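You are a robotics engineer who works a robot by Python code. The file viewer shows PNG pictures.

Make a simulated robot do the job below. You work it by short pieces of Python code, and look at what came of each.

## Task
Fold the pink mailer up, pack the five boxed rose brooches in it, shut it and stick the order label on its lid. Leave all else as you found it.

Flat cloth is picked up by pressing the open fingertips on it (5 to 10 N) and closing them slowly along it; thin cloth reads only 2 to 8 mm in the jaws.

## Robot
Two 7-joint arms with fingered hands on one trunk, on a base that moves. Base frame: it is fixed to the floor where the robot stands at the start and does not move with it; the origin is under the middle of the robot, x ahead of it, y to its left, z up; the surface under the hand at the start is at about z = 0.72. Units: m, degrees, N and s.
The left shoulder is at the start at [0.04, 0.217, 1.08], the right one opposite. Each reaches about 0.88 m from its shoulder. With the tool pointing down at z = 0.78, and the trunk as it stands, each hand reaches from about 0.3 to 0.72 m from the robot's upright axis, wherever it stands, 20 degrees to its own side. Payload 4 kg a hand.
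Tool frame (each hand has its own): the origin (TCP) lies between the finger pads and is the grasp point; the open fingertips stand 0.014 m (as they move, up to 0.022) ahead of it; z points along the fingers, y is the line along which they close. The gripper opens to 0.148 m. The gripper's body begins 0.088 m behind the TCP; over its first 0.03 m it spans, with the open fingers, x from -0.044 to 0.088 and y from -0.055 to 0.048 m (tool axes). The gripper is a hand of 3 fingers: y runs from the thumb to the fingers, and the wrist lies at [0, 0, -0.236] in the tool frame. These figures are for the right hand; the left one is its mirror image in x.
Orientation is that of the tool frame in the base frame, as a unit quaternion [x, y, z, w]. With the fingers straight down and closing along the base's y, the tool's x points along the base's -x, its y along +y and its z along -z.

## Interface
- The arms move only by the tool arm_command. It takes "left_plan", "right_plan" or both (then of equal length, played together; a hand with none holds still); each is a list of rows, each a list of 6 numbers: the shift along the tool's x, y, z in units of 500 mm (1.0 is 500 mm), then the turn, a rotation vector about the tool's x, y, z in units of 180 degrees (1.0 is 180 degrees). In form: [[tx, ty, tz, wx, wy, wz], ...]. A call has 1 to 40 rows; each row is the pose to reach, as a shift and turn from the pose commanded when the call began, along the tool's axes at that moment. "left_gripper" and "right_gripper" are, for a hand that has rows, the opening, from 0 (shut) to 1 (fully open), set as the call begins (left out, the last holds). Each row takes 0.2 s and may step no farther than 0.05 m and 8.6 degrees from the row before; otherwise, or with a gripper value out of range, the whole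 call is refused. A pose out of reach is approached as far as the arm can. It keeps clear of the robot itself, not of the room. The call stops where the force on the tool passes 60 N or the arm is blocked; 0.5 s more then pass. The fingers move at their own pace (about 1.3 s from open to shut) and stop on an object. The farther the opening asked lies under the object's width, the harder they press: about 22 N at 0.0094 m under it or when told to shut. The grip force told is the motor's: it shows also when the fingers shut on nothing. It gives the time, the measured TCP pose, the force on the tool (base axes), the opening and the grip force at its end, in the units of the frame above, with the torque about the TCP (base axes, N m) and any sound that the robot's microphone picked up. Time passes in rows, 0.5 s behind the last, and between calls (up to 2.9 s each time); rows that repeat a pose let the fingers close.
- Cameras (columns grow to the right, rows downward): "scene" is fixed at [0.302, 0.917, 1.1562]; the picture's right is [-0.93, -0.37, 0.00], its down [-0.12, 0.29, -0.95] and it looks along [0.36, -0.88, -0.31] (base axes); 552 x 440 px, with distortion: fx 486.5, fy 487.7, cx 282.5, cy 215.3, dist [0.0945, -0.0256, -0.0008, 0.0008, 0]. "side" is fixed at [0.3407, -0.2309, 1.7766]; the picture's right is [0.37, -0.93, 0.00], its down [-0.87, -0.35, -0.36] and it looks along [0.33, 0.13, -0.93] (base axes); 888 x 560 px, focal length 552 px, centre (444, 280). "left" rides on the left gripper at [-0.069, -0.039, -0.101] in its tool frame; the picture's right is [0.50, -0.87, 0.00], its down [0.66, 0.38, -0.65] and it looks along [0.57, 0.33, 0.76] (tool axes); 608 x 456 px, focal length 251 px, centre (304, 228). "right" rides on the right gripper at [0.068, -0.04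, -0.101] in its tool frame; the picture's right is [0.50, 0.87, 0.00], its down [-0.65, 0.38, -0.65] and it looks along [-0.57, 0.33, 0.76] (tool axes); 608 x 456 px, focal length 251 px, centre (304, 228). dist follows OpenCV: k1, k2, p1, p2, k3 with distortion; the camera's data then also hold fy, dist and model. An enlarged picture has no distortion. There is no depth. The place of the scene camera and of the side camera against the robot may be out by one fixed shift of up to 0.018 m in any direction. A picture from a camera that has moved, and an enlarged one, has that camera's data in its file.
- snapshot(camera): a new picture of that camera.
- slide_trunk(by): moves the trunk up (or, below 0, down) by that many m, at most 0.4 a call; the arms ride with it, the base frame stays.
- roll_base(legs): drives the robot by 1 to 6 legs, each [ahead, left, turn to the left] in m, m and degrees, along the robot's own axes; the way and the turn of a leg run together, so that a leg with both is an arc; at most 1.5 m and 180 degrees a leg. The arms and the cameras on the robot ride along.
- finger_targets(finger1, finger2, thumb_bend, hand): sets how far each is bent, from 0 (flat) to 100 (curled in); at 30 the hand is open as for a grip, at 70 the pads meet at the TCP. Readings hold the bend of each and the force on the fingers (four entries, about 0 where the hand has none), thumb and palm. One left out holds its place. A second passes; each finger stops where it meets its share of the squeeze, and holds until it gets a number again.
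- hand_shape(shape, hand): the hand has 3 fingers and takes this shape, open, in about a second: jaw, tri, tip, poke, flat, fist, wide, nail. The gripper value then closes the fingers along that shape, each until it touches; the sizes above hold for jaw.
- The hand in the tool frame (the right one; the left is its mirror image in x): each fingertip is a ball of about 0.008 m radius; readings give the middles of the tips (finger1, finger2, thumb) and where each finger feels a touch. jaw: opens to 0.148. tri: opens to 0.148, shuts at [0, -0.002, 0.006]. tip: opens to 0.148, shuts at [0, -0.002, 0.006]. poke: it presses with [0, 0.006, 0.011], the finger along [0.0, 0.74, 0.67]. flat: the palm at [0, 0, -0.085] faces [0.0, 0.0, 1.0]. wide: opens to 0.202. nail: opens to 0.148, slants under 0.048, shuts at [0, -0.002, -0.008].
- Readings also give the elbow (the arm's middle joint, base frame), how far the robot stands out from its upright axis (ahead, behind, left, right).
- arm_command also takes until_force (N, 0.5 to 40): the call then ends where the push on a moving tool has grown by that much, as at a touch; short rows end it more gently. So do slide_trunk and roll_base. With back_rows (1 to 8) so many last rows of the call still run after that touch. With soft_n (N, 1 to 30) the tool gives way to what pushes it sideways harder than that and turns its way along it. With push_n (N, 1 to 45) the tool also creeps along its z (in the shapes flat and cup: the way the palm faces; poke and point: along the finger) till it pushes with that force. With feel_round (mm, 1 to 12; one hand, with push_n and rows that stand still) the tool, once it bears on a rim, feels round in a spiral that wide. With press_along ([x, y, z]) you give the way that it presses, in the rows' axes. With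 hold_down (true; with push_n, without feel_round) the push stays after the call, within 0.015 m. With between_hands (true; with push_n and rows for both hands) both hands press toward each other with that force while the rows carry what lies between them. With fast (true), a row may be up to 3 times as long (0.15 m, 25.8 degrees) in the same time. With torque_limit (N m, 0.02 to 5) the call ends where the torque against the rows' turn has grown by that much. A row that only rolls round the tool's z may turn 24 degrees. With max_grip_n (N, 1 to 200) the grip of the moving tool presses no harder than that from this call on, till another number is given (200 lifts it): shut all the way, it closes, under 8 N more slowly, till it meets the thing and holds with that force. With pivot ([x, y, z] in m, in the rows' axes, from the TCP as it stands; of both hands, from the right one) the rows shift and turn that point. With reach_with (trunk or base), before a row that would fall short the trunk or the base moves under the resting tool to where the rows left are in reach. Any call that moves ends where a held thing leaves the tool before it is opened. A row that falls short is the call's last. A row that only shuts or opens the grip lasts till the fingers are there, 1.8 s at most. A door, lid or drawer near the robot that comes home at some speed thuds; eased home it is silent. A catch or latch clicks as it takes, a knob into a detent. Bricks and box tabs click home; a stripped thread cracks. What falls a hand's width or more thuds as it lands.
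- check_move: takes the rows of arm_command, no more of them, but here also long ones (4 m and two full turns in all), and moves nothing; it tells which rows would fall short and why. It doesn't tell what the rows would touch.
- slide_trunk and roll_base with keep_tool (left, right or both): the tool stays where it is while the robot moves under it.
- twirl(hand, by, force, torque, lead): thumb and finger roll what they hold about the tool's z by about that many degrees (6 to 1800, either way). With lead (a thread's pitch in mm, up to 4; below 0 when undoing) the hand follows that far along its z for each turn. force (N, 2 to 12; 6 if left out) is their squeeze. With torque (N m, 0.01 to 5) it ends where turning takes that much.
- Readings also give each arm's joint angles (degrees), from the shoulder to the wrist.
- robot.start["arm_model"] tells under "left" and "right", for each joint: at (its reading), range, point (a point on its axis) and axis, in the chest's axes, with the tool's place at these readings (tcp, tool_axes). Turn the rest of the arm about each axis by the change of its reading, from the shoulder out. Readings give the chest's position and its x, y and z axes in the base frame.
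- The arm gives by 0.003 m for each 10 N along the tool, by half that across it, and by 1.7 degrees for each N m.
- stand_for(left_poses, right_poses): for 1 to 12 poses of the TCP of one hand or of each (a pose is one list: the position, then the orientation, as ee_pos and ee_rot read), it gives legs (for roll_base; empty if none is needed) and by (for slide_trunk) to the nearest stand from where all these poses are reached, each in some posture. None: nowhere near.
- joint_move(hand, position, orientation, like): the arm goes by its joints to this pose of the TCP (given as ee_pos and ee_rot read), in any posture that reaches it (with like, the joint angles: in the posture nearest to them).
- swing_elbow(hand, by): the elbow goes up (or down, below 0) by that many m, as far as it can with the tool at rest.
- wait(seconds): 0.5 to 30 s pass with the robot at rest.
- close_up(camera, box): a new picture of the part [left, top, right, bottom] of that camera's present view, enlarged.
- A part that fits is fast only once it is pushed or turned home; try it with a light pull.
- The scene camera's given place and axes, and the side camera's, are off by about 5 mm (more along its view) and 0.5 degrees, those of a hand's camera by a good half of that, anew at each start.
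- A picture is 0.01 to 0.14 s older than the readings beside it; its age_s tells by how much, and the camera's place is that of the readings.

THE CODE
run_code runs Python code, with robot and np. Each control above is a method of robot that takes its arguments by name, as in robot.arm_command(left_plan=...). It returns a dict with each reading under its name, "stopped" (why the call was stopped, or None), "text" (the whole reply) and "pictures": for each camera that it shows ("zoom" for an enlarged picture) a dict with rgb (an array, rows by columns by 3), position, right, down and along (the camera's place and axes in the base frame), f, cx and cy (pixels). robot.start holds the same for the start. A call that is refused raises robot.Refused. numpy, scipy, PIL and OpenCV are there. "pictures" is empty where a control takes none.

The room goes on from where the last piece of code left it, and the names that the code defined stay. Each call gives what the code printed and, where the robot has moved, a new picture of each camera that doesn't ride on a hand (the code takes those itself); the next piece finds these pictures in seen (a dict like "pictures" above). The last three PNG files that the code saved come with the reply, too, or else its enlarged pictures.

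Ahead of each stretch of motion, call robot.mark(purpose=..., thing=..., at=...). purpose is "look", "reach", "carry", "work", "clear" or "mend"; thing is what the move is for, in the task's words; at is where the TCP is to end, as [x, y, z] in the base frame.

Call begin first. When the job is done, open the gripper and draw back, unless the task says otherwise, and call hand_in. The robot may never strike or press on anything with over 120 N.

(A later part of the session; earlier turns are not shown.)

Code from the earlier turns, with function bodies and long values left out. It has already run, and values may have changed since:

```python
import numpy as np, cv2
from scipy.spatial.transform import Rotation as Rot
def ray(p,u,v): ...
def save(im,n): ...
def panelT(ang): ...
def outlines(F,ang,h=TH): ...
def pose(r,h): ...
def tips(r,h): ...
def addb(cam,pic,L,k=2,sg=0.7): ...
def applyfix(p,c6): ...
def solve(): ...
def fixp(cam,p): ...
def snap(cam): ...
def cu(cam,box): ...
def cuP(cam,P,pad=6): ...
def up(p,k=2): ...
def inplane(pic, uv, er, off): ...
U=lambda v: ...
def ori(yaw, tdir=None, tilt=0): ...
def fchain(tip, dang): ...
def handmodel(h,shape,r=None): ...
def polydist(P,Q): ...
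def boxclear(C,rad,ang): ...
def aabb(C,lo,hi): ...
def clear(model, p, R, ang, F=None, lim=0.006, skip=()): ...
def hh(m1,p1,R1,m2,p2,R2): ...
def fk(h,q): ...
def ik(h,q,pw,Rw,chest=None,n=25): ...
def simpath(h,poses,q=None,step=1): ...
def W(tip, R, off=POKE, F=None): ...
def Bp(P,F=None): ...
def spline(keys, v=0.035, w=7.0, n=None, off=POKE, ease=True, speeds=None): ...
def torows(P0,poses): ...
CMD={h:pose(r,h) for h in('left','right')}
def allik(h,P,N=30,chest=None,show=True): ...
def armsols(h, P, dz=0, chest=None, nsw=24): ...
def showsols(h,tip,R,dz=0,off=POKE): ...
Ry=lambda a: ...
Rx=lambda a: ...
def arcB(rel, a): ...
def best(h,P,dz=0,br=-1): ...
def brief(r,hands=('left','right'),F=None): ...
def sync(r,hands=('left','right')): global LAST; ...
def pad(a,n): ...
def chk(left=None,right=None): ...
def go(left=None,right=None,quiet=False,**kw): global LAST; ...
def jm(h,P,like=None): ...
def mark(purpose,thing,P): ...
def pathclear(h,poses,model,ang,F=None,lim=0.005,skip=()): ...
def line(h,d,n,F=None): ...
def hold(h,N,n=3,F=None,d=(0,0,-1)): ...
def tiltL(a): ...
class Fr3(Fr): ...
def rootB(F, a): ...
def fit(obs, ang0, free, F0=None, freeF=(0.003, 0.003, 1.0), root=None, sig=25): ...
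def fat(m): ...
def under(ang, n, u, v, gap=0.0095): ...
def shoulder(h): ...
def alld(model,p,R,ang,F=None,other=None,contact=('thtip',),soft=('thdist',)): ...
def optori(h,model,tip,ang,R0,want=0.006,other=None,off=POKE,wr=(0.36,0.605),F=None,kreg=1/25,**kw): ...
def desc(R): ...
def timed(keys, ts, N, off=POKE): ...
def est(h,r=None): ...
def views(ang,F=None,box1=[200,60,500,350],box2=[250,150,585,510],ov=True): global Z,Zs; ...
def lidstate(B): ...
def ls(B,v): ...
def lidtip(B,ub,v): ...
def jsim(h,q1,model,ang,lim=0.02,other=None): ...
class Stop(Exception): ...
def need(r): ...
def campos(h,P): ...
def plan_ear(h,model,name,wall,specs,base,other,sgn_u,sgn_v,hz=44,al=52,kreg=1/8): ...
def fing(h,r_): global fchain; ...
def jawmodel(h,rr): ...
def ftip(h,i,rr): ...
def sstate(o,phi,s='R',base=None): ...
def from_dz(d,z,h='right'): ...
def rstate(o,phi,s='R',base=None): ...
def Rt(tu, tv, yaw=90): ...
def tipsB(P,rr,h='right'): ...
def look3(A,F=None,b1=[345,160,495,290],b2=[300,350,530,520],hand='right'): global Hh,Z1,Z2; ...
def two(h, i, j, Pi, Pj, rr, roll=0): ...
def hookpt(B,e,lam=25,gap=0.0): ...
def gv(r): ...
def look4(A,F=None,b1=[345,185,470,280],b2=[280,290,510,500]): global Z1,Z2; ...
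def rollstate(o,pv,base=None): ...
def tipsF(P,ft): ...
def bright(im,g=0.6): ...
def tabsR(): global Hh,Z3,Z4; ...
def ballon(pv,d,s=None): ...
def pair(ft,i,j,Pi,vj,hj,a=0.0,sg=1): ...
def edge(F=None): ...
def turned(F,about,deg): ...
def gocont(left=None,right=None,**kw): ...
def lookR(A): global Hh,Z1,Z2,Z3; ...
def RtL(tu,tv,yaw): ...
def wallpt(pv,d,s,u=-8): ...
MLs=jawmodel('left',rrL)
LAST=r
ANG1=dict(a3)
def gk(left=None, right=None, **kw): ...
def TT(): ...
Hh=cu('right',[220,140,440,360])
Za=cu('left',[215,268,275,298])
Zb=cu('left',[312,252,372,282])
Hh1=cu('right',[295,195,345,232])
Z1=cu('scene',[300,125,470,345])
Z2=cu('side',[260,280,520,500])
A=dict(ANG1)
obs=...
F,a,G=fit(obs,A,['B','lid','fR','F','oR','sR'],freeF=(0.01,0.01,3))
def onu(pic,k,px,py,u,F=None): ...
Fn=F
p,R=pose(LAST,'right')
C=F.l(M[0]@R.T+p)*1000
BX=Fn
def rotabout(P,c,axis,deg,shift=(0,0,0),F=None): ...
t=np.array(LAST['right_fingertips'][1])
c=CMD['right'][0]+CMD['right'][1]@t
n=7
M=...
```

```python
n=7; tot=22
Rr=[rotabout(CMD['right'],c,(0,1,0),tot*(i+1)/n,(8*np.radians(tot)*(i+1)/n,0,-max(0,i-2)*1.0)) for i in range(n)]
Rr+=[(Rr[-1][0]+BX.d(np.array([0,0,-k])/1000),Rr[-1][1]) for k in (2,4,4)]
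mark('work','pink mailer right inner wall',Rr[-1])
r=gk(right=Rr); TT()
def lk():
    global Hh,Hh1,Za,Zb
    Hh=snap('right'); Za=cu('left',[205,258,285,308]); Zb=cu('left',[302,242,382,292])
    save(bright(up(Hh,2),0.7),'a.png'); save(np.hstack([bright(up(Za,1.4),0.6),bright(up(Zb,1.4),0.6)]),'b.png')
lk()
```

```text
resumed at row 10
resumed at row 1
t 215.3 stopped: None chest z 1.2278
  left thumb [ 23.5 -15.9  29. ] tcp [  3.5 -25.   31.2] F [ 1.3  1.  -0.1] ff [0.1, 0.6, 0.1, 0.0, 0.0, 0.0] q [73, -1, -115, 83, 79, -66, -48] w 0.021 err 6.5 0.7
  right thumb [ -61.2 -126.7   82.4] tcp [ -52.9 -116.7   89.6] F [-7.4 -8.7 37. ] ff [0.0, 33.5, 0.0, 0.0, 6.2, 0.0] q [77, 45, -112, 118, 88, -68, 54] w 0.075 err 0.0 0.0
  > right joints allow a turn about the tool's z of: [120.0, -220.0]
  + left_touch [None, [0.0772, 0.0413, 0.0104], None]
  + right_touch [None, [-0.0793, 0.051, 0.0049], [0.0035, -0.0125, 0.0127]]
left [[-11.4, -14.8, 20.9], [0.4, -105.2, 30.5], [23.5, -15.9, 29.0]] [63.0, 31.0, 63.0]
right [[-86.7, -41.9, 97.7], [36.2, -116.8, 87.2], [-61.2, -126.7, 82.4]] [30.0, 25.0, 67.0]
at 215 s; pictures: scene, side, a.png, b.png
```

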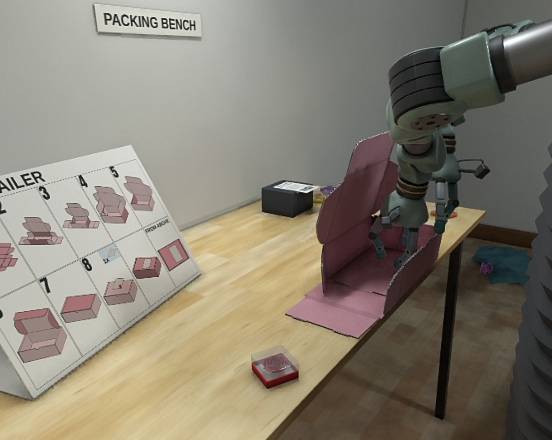

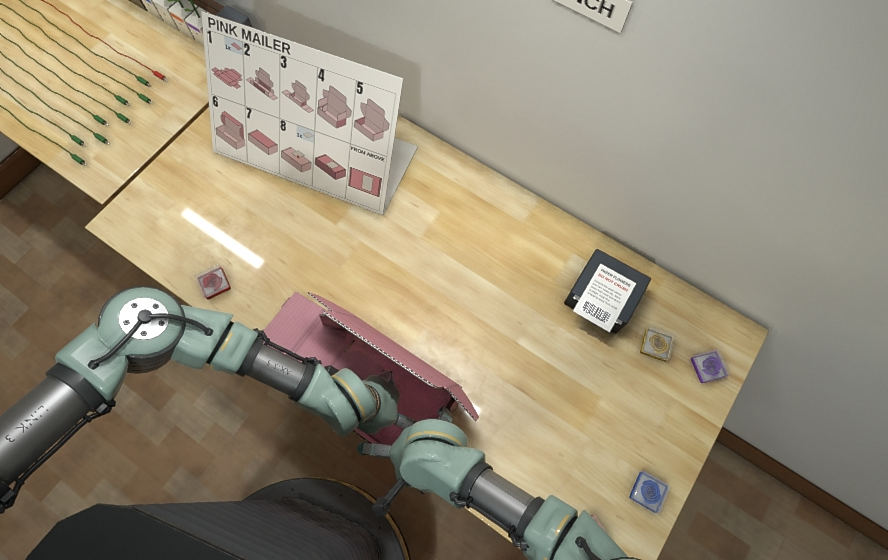

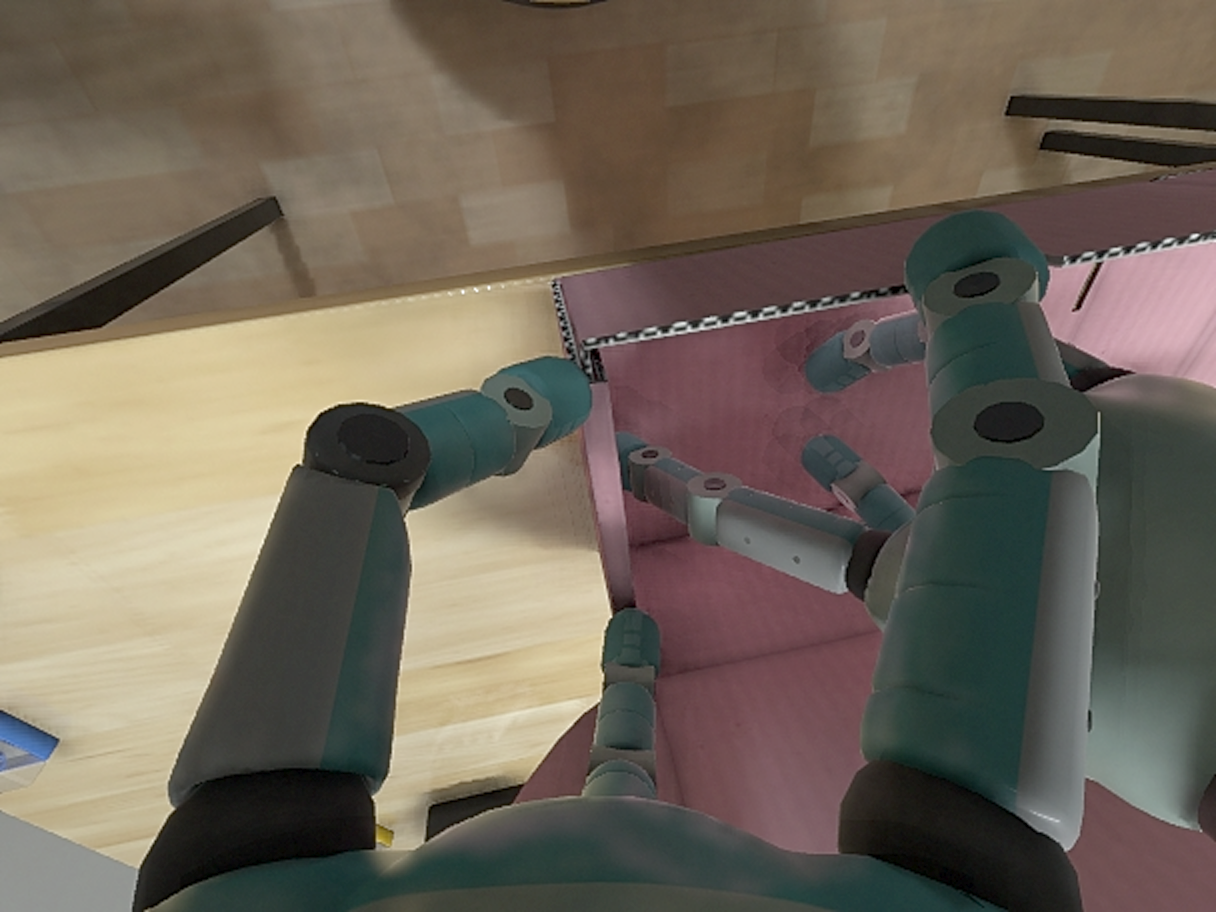

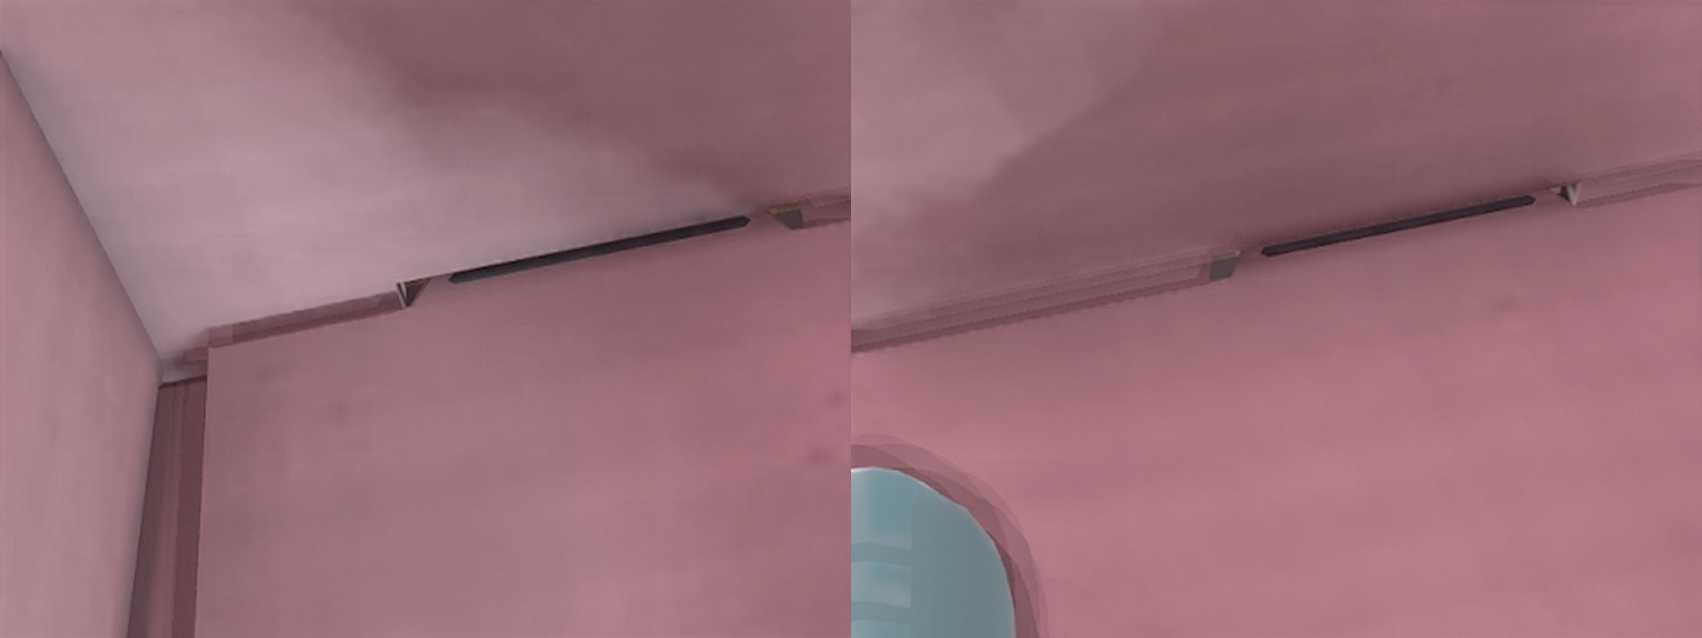

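```python
LOG=[]
_go=go
def go(left=None,right=None,quiet=False,**kw):
    r=_go(left,right,quiet=quiet,**kw); LOG.append(r['text'])
    if quiet:
        known=('t:','left_','right_','trunk travel','robot x','stands out','chest ','left joints','right joints')
        for l in r['text'].split('\n'):
            if l and not l.startswith(known): print('  >>',l[:200])
    return r
print(LAST['text'][:600]); print([k for k in LAST])
Hh1=cu('right',[275,165,325,202]); Za=cu('left',[232,272,282,297]); Zb=cu('left',[330,255,380,280]); Z1=cu('scene',[372,238,412,268])
save(bright(up(Hh1,1.6),0.6),'a.png'); save(np.hstack([bright(up(Za,1.4),0.6),bright(up(Zb,1.4),0.6)]),'b.png'); save(bright(up(Z1,1.6),0.6),'c.png')
```

```text
t: 215.3
left_ee_pos: [0.4549, -0.0969, 0.7505]
left_ee_rot: [0.791, -0.6, 0.118, -0.001]
left_force: [1.5, 0.7, -0.1]
left_moment: [0.0, 0.03, 0.04]
left_gripper_width: 0.021
left_gripper_force: 0.1
left_shape: fingers
left_bend: [63.0, 31.0, 63.0]
left_finger forces: [0.1, 0.6, 0.1, 0.0, 0.0, 0.0]
left_fingertips: [[-0.0175, 0.0097, 0.0058], [0.0687, 0.0407, 0.0078], [0.0005, -0.0214, 0.0055]]
left_touch: [-, [0.0772, 0.0413, 0.0104], -]
left_joint angles: [72.8, -0.9, -115.4, 82.6, 79.2, -66.4, -48.5]
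left_elbow: [0.3862, 0.1861, 1.1072]
right_ee_pos: [0.3805, -0.1748, 0.8089]
right_ee_rot:
['stopped', 'text', 't', 'left_ee_pos', 'left_ee_rot', 'left_force', 'left_moment', 'left_gripper_width', 'left_gripper_force', 'left_shape', 'left_bend', 'left_finger forces', 'left_fingertips', 'left_touch', 'left_joint angles', 'left_elbow', 'right_ee_pos', 'right_ee_rot', 'right_force', 'right_moment', 'right_gripper_width', 'right_gripper_force', 'right_shape', 'right_bend', 'right_finger forces', 'right_fingertips', 'right_touch', 'right_joint angles', 'right_elbow', "right joints allow a turn about the tool's z of", 'trunk travel left (down, up)', 'robot x, y, heading', 'stands out', 'chest position', 'chest axes', 'pictures']
at 215 s; pictures: a.png, b.png, c.png
```

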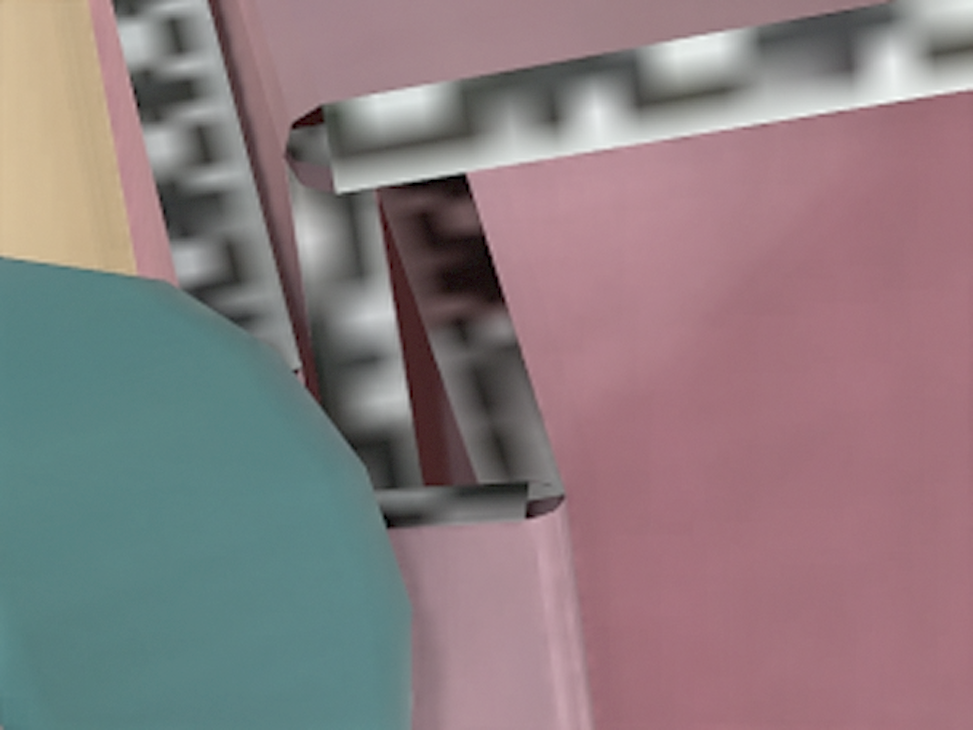

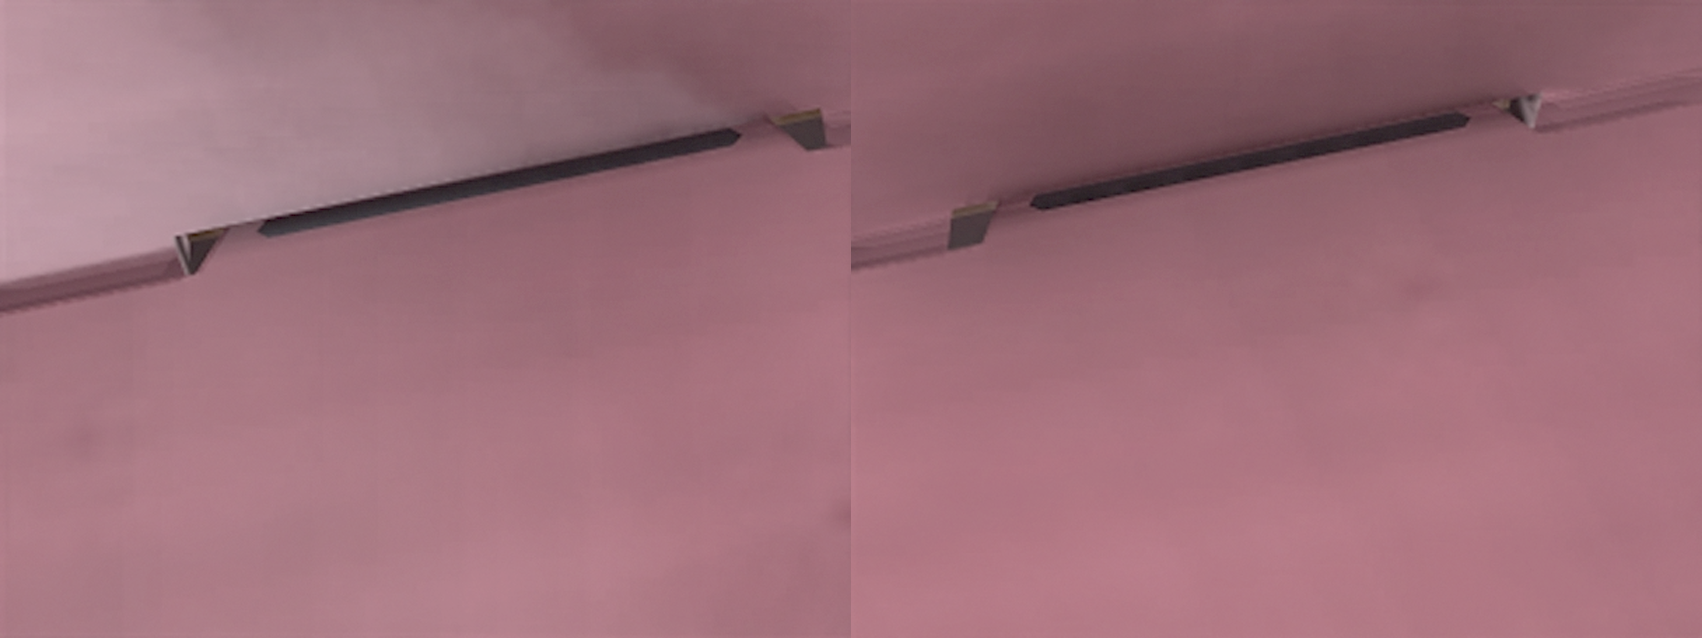

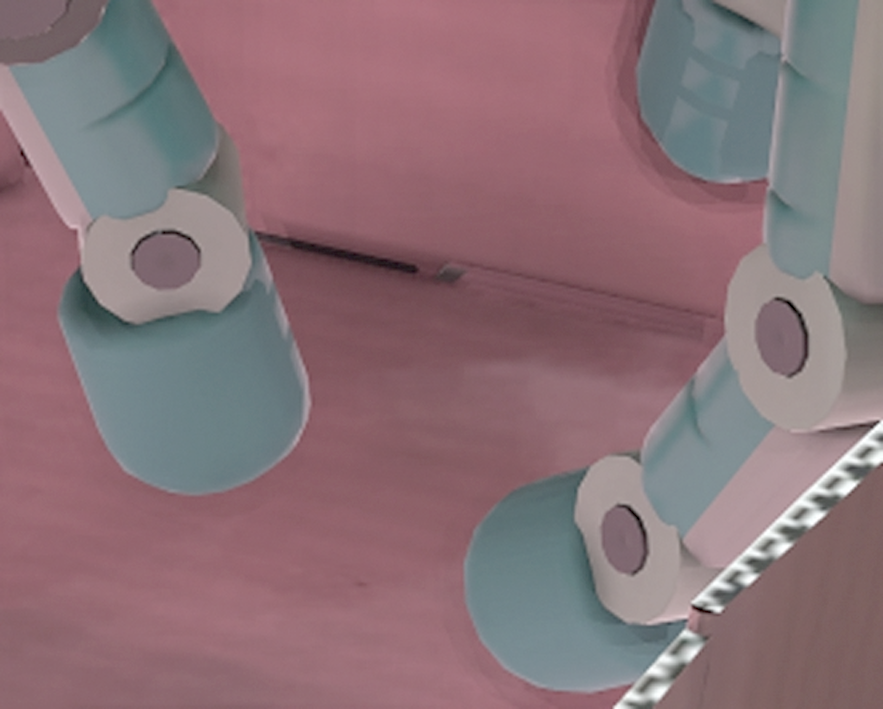

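```python
for u in (-73.5+8,):
    p1=onu(Hh1,1.6,388,528,u); p2=onu(Hh1,1.6,527,519,u); d=p2-p1; print(p1,p2,np.linalg.norm(d),np.degrees(np.arctan2(d[1],d[2])))
    p1=onu(Hh1,1.6,323,104,-80); p2=onu(Hh1,1.6,890,3,-80); d=p2-p1; print('front top',p1,p2,np.degrees(np.arctan2(d[1],d[2])))
CMD['left']=est('left')
L=line('left',(0,-5,0),2)
mark('work','pink mailer right inner wall',L[-1])
r=gk(left=L+[L[-1]]); TT()
Za=cu('left',[232,272,282,297]); Zb=cu('left',[330,255,380,280])
save(np.hstack([bright(up(Za,1.4),0.6),bright(up(Zb,1.4),0.6)]),'b.png')
```

```text
[ -65.5       -117.8304839   78.2643095] [ -65.5        -114.27882608   79.06191436] 3.6401163093250073 77.34292936435416
front top [ -80.         -118.15374636   83.94066506] [ -80.         -104.64804803   83.73418734] 90.87588072209117
t 216.6 stopped: None chest z 1.227
  left thumb [ 22.7 -16.1  26.9] tcp [  2.7 -25.2  29. ] F [0.4 5.3 1.1] ff [0.0, 5.9, 0.1, 0.1, 0.0, 0.0] q [73, -1, -115, 82, 79, -67, -49] w 0.021 err 5.4 0.3
  right thumb [ -58.7 -123.2   81.7] tcp [ -53.6 -116.2   87. ] F [-10.   -9.6  33.4] ff [0.1, 32.2, 0.1, 0.1, 5.6, 0.1] q [77, 45, -112, 118, 88, -68, 54] w 0.0721 err 12.9 4.8
  > left joints allow a turn about the tool's z of: [120.0, -230.0]
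  + left_touch [None, [0.0756, 0.0373, 0.007], None]
  + right_touch [None, [-0.0801, 0.0533, 0.0028], [0.0046, -0.008, 0.0119]]
left [[-12.3, -14.9, 18.8], [4.5, -103.9, 30.0], [22.7, -16.1, 26.9]] [63.0, 32.0, 63.0]
right [[-87.6, -41.4, 94.8], [36.9, -115.4, 87.0], [-58.7, -123.2, 81.7]] [30.0, 23.0, 68.0]
at 217 s; pictures: scene, side, b.png
```

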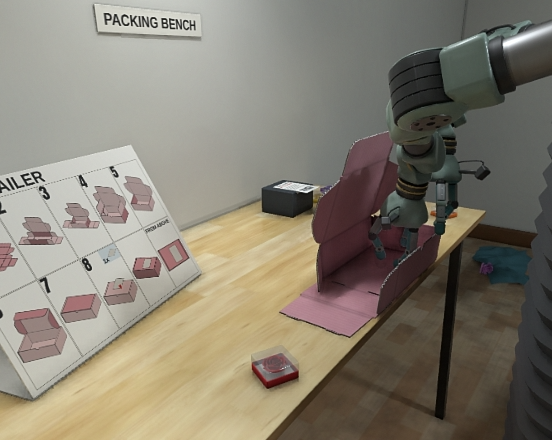

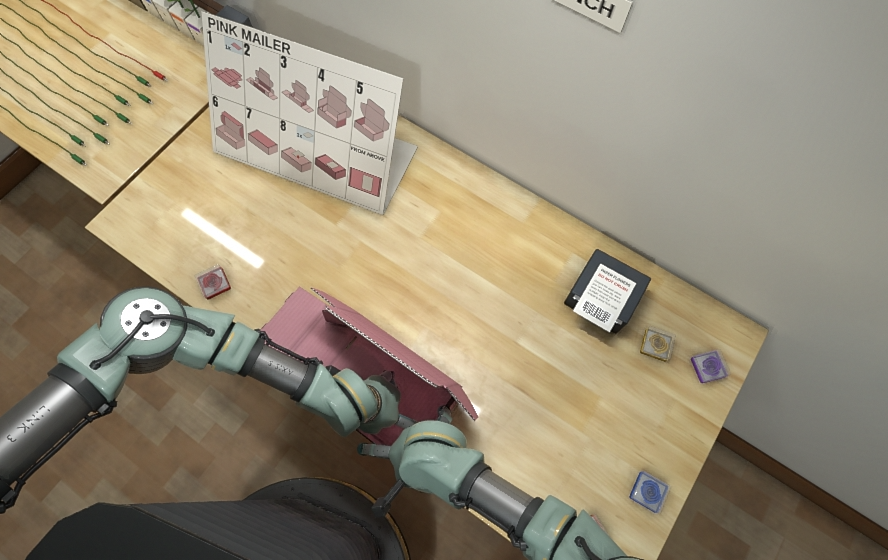

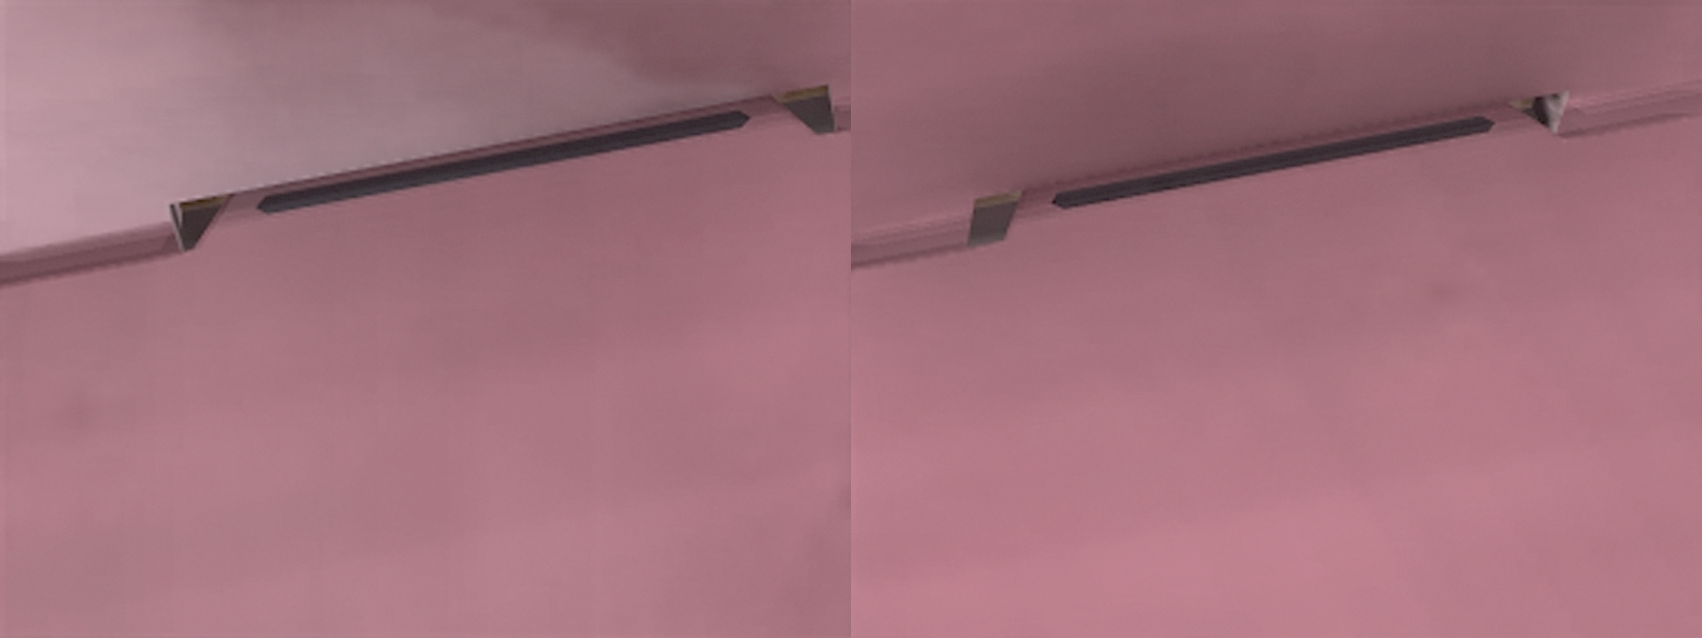

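```python
Hh=snap('right'); Hh2=cu('right',[285,265,355,335]); Hh1=cu('right',[255,150,335,225]); Z1=cu('scene',[270,125,470,345])
save(np.hstack([bright(up(Hh2,1.4),0.6),bright(up(Hh1,1.4),0.6)]),'a.png'); save(up(Z1,2.4),'b.png'); save(bright(up(Hh,2),0.7),'c.png')
print(BX.l(Hh['position'])*1000)
p,R=pose(LAST,'right')
for t,c in zip(LAST['right_fingertips'],LAST['right_touch']):
    if c: print(BX.l(p+R@np.array(t))*1000, BX.R.T@R@(np.array(c)-np.array(t))*1000)
```

```text
[-129.74105267 -124.20063576  189.45541482]
[  36.91518735 -115.44245413   87.01474549] [ 5.3981418  -3.391429   -8.04290212]
[ -58.69259411 -123.18758192   81.72843096] [-3.86874662  5.19711209 -6.6530313 ]
at 217 s; pictures: a.png, b.png, c.png
```

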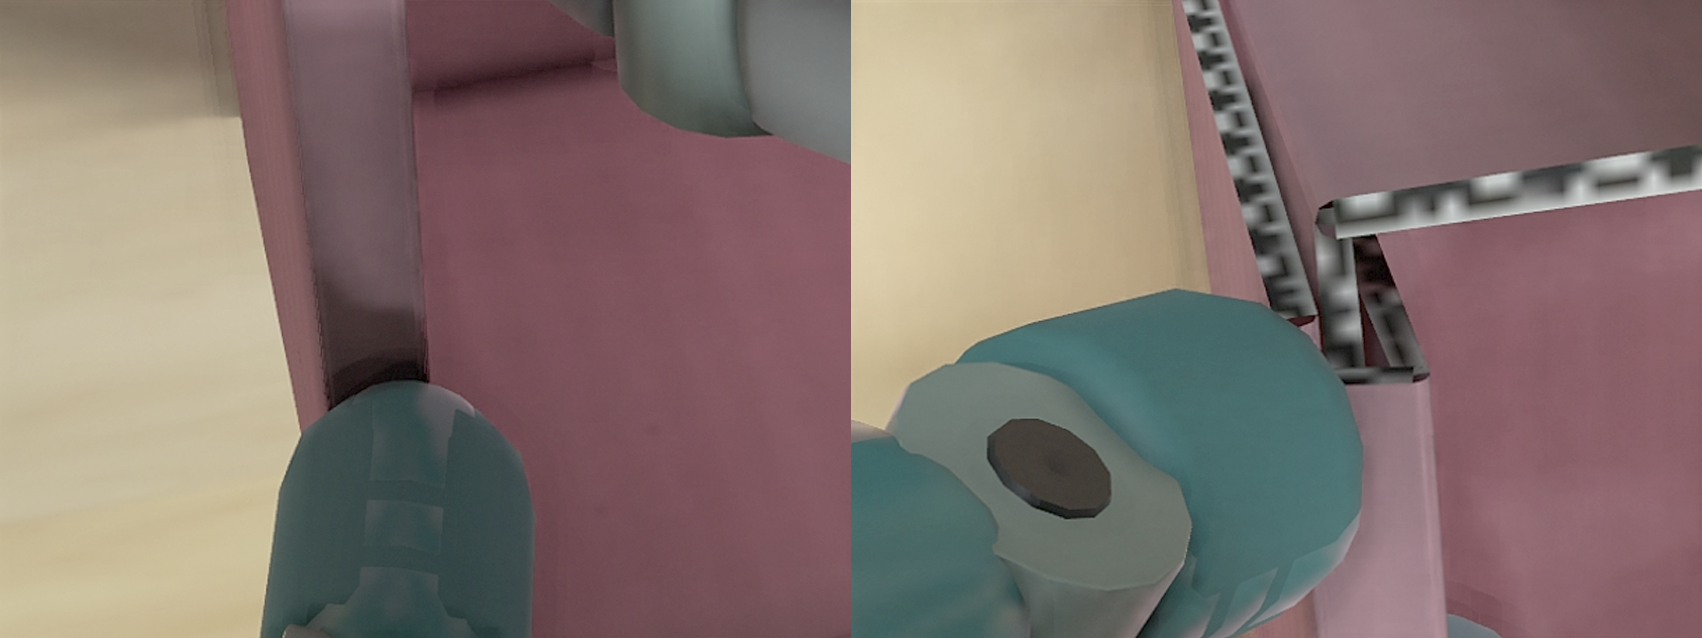

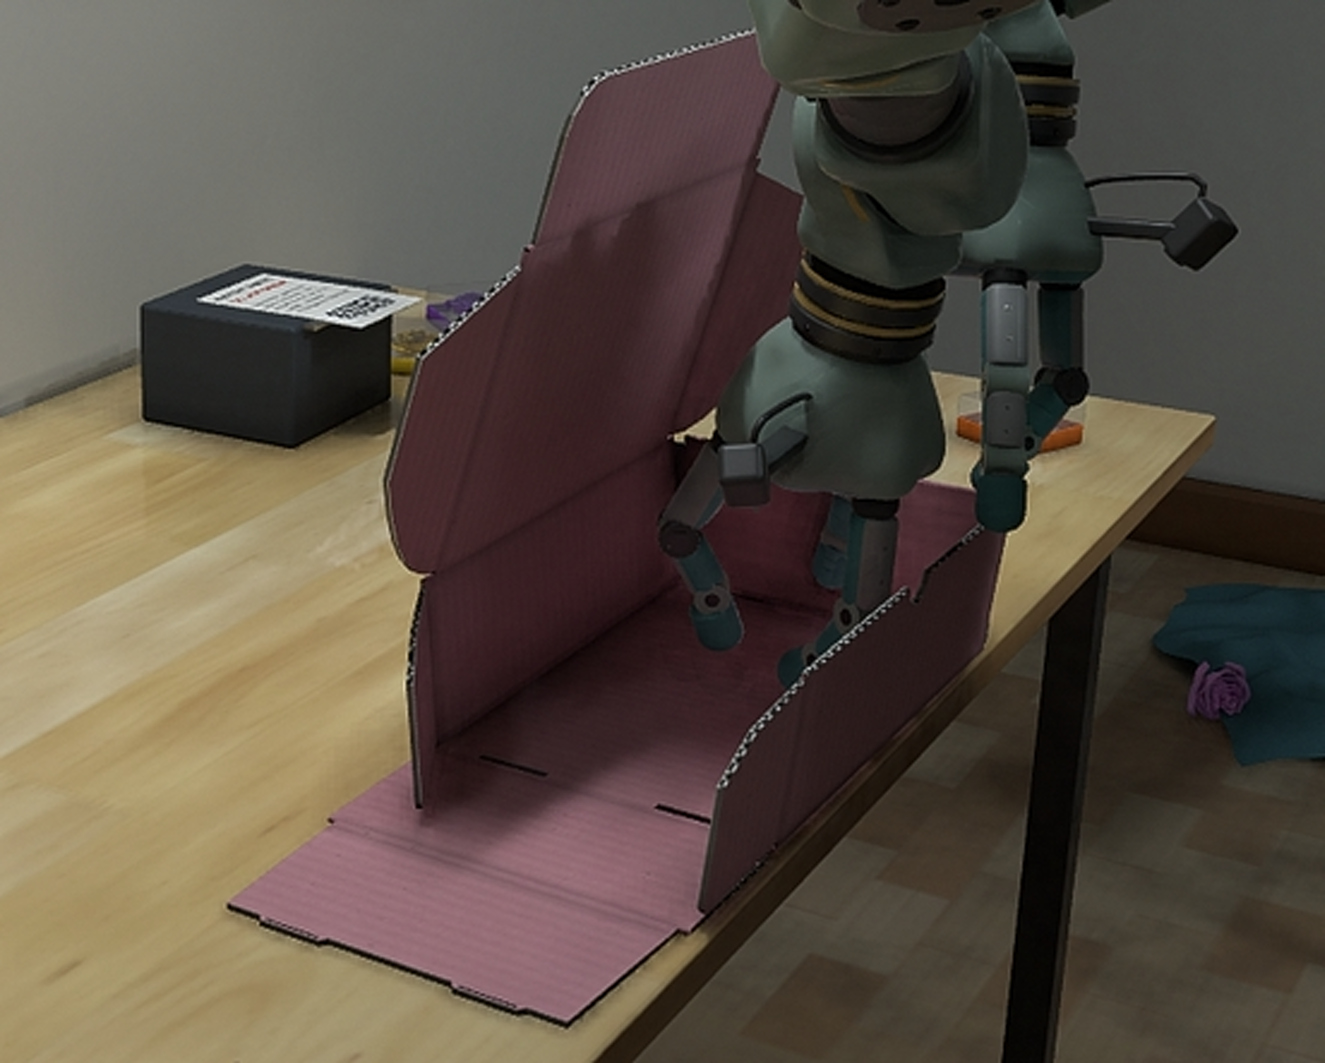

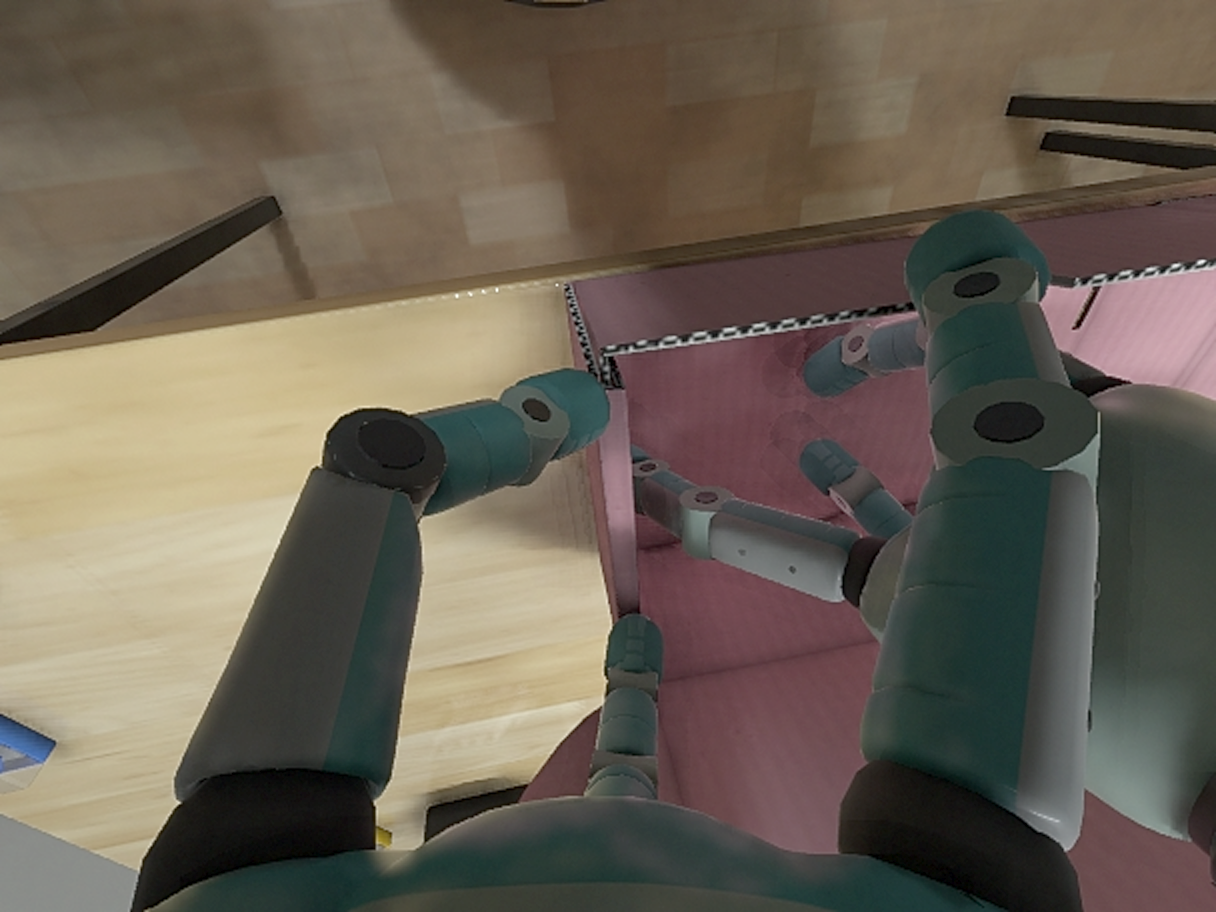

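```python
CMD['left']=est('left'); CMD['right']=pose(LAST,'right')
mark('work','pink mailer right inner wall',CMD['right'])
r=robot.finger_targets(finger2=23,thumb_bend=62,hand='right'); LAST=r; LOG.append(r['text']); brief(r); TT()
```

```text
t 218.0 stopped: None chest z 1.2273
  left thumb [ 22.4 -19.   27.6] tcp [  2.4 -28.1  29.7] F [0.  1.3 0.2] ff [0.0, 1.2, 0.0, 0.0, 0.1, 0.1] q [73, -2, -115, 82, 79, -67, -48] w 0.021 err 2.4 0.2
  right thumb [ -66.3 -130.3   76.9] tcp [ -53.7 -113.2   84.9] F [-8.1 -2.8 25.5] ff [0.0, 25.6, 0.1, 0.0, 2.1, 0.0] q [77, 45, -112, 117, 89, -68, 53] w 0.0799 err 3.6 0.7
  > heard: click, click
  + left_mean force [1.09, 3.86, -0.23]
  + left_touch [None, [0.0883, 0.0296, 0.0087], None]
  + right_mean force [-8.61, -1.24, 28.67]
  + right_touch [None, [-0.0907, 0.0539, -0.0021], [-0.0053, -0.0175, 0.0044]]
left [[-12.6, -17.9, 19.4], [11.5, -112.3, 36.1], [22.4, -19.0, 27.6]] [63.0, 28.0, 63.0]
right [[-88.3, -38.8, 93.2], [48.6, -121.9, 84.4], [-66.3, -130.3, 76.9]] [30.0, 13.0, 63.0]
at 218 s; pictures: scene, side
```

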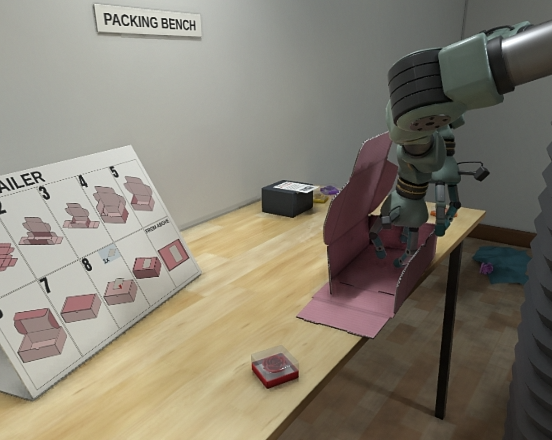

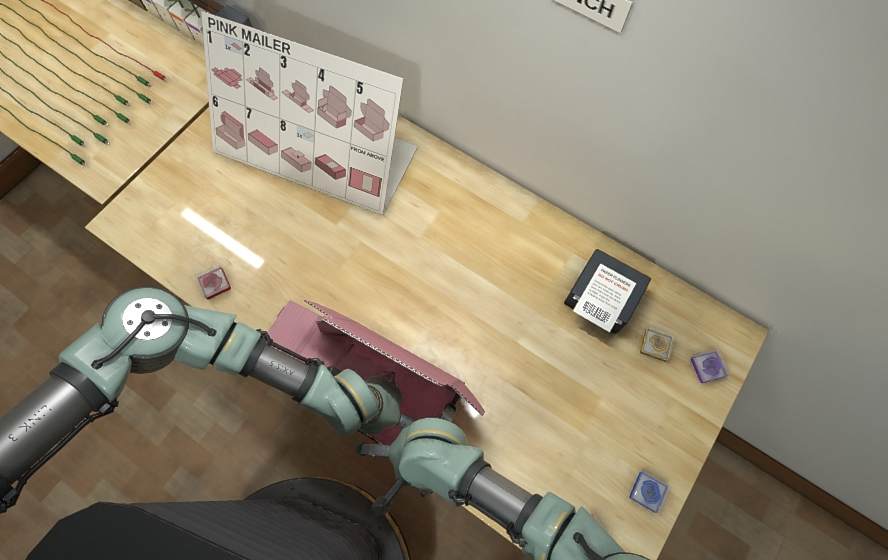

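```python
Hh=snap('right'); HL=snap('left'); Z1=cu('scene',[270,125,470,345]); Z2=cu('side',[260,280,520,500])
save(np.hstack([bright(up(Hh,1.5),0.7),bright(up(HL,1.5),0.7)]),'a.png'); save(up(Z1,2.4),'b.png'); save(up(Z2,1.6),'c.png')
```

```text
at 218 s; pictures: a.png, b.png, c.png
```

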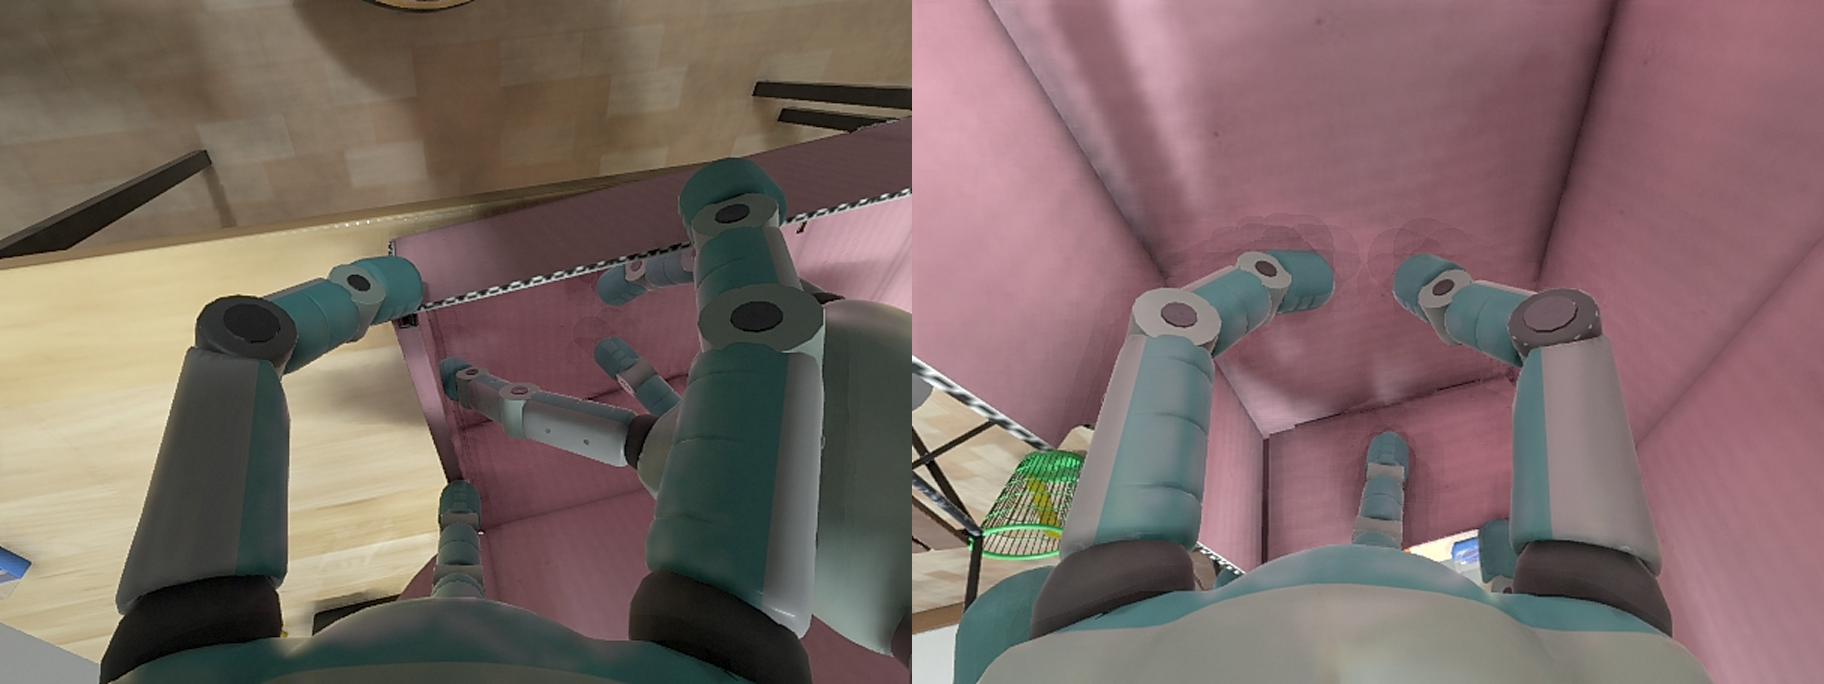

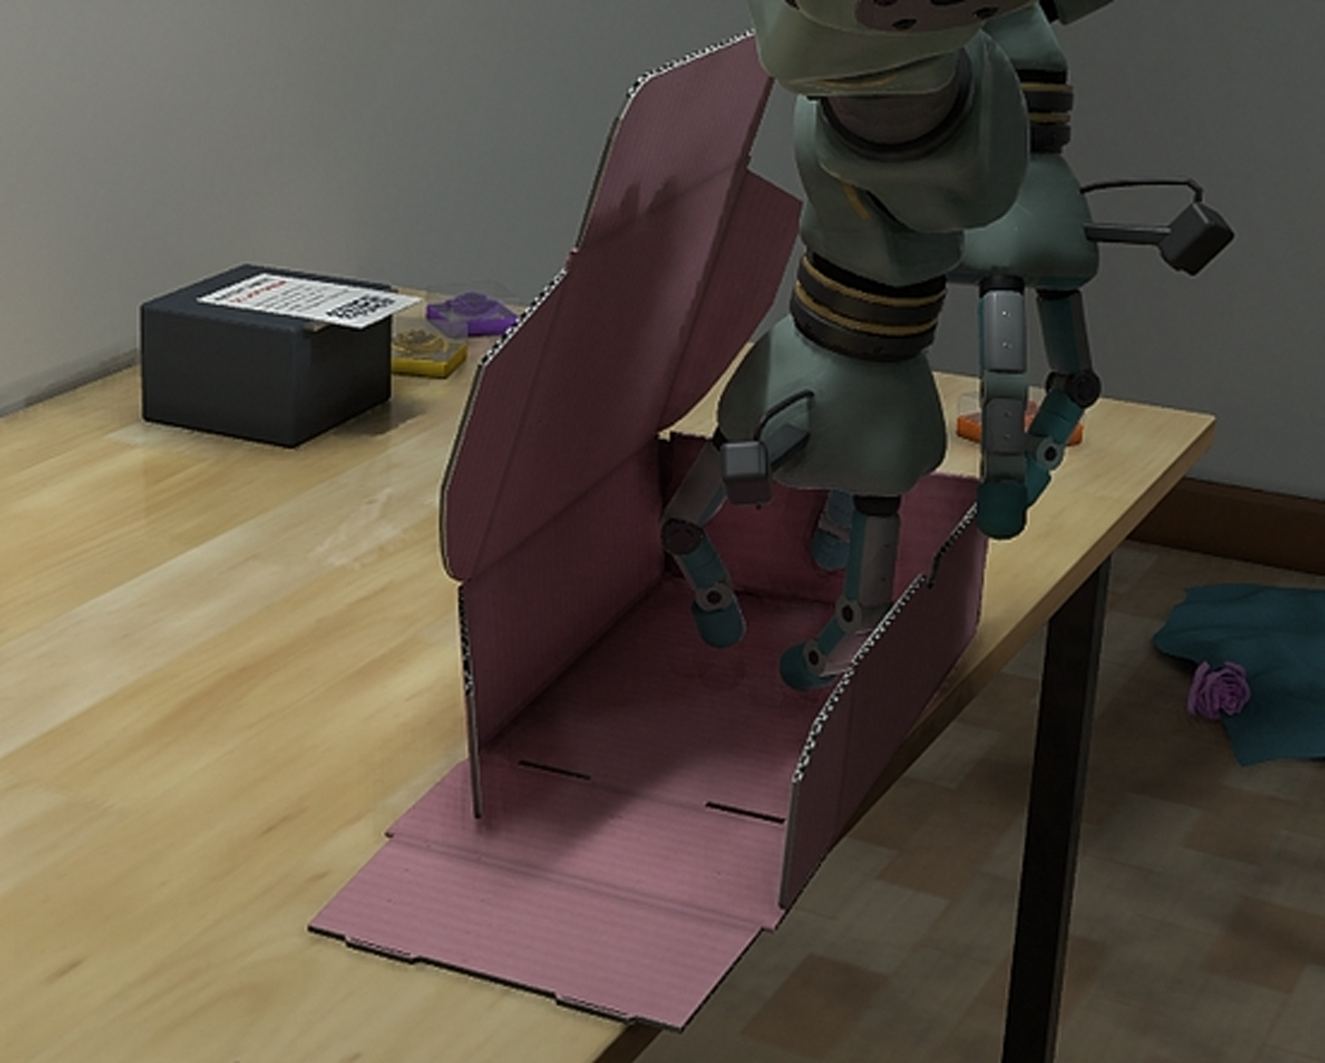

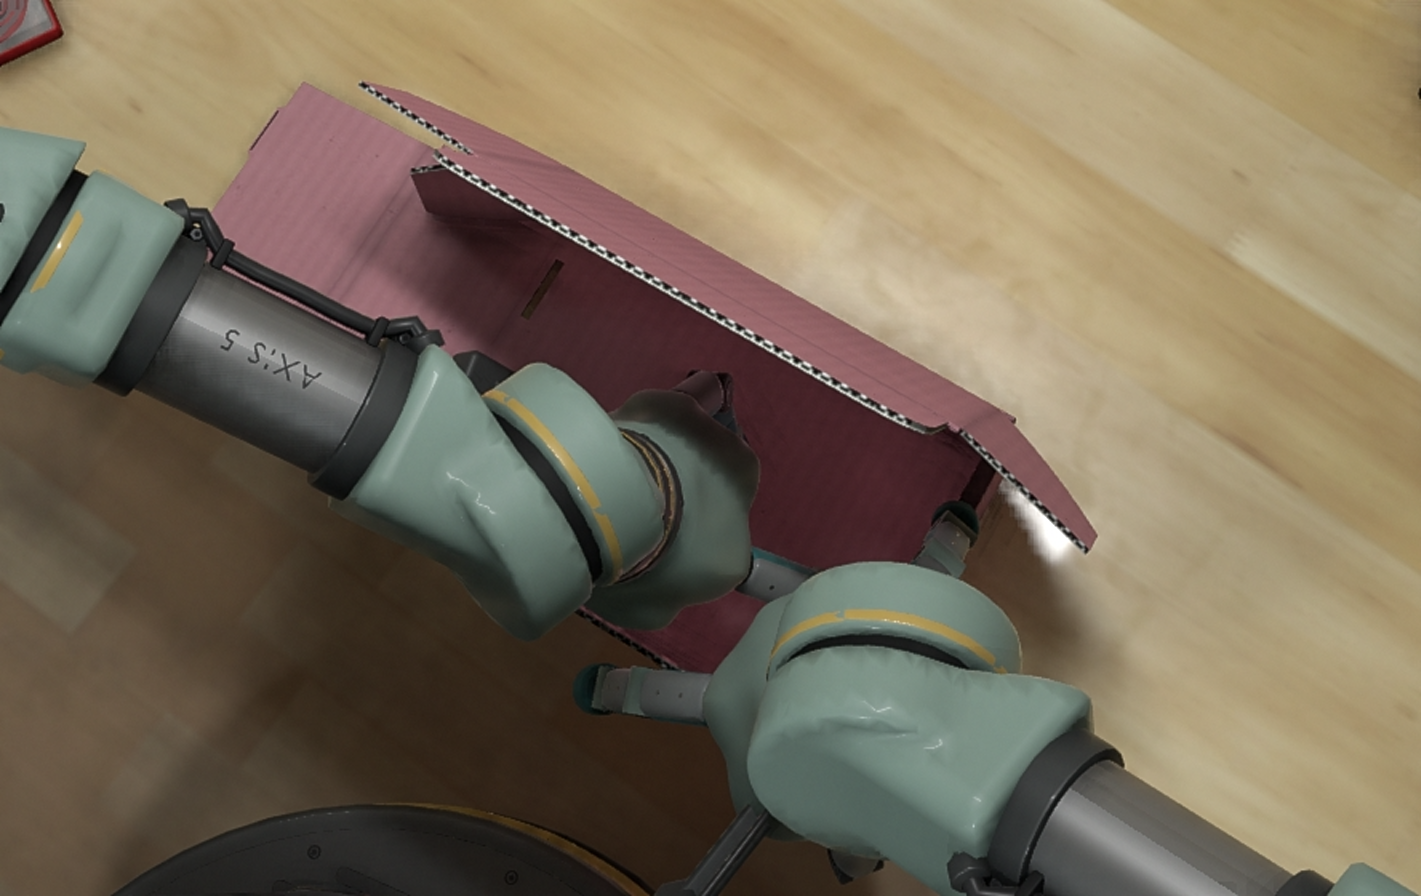

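```python
Hh1=cu('right',[240,150,320,240]); Hh2=cu('right',[270,290,350,370]); Za=cu('left',[220,270,310,330]); Zb=cu('left',[320,230,420,300]); Z3=cu('scene',[372,195,452,260])
save(np.hstack([bright(up(Hh1,1.4),0.6),bright(up(Hh2,1.4),0.6)]),'a.png'); save(np.hstack([bright(up(Za,1.4),0.6),bright(up(Zb,1.4),0.6)]),'b.png'); save(bright(up(Z3,2),0.6),'c.png')
```

```text
at 218 s; pictures: a.png, b.png, c.png
```

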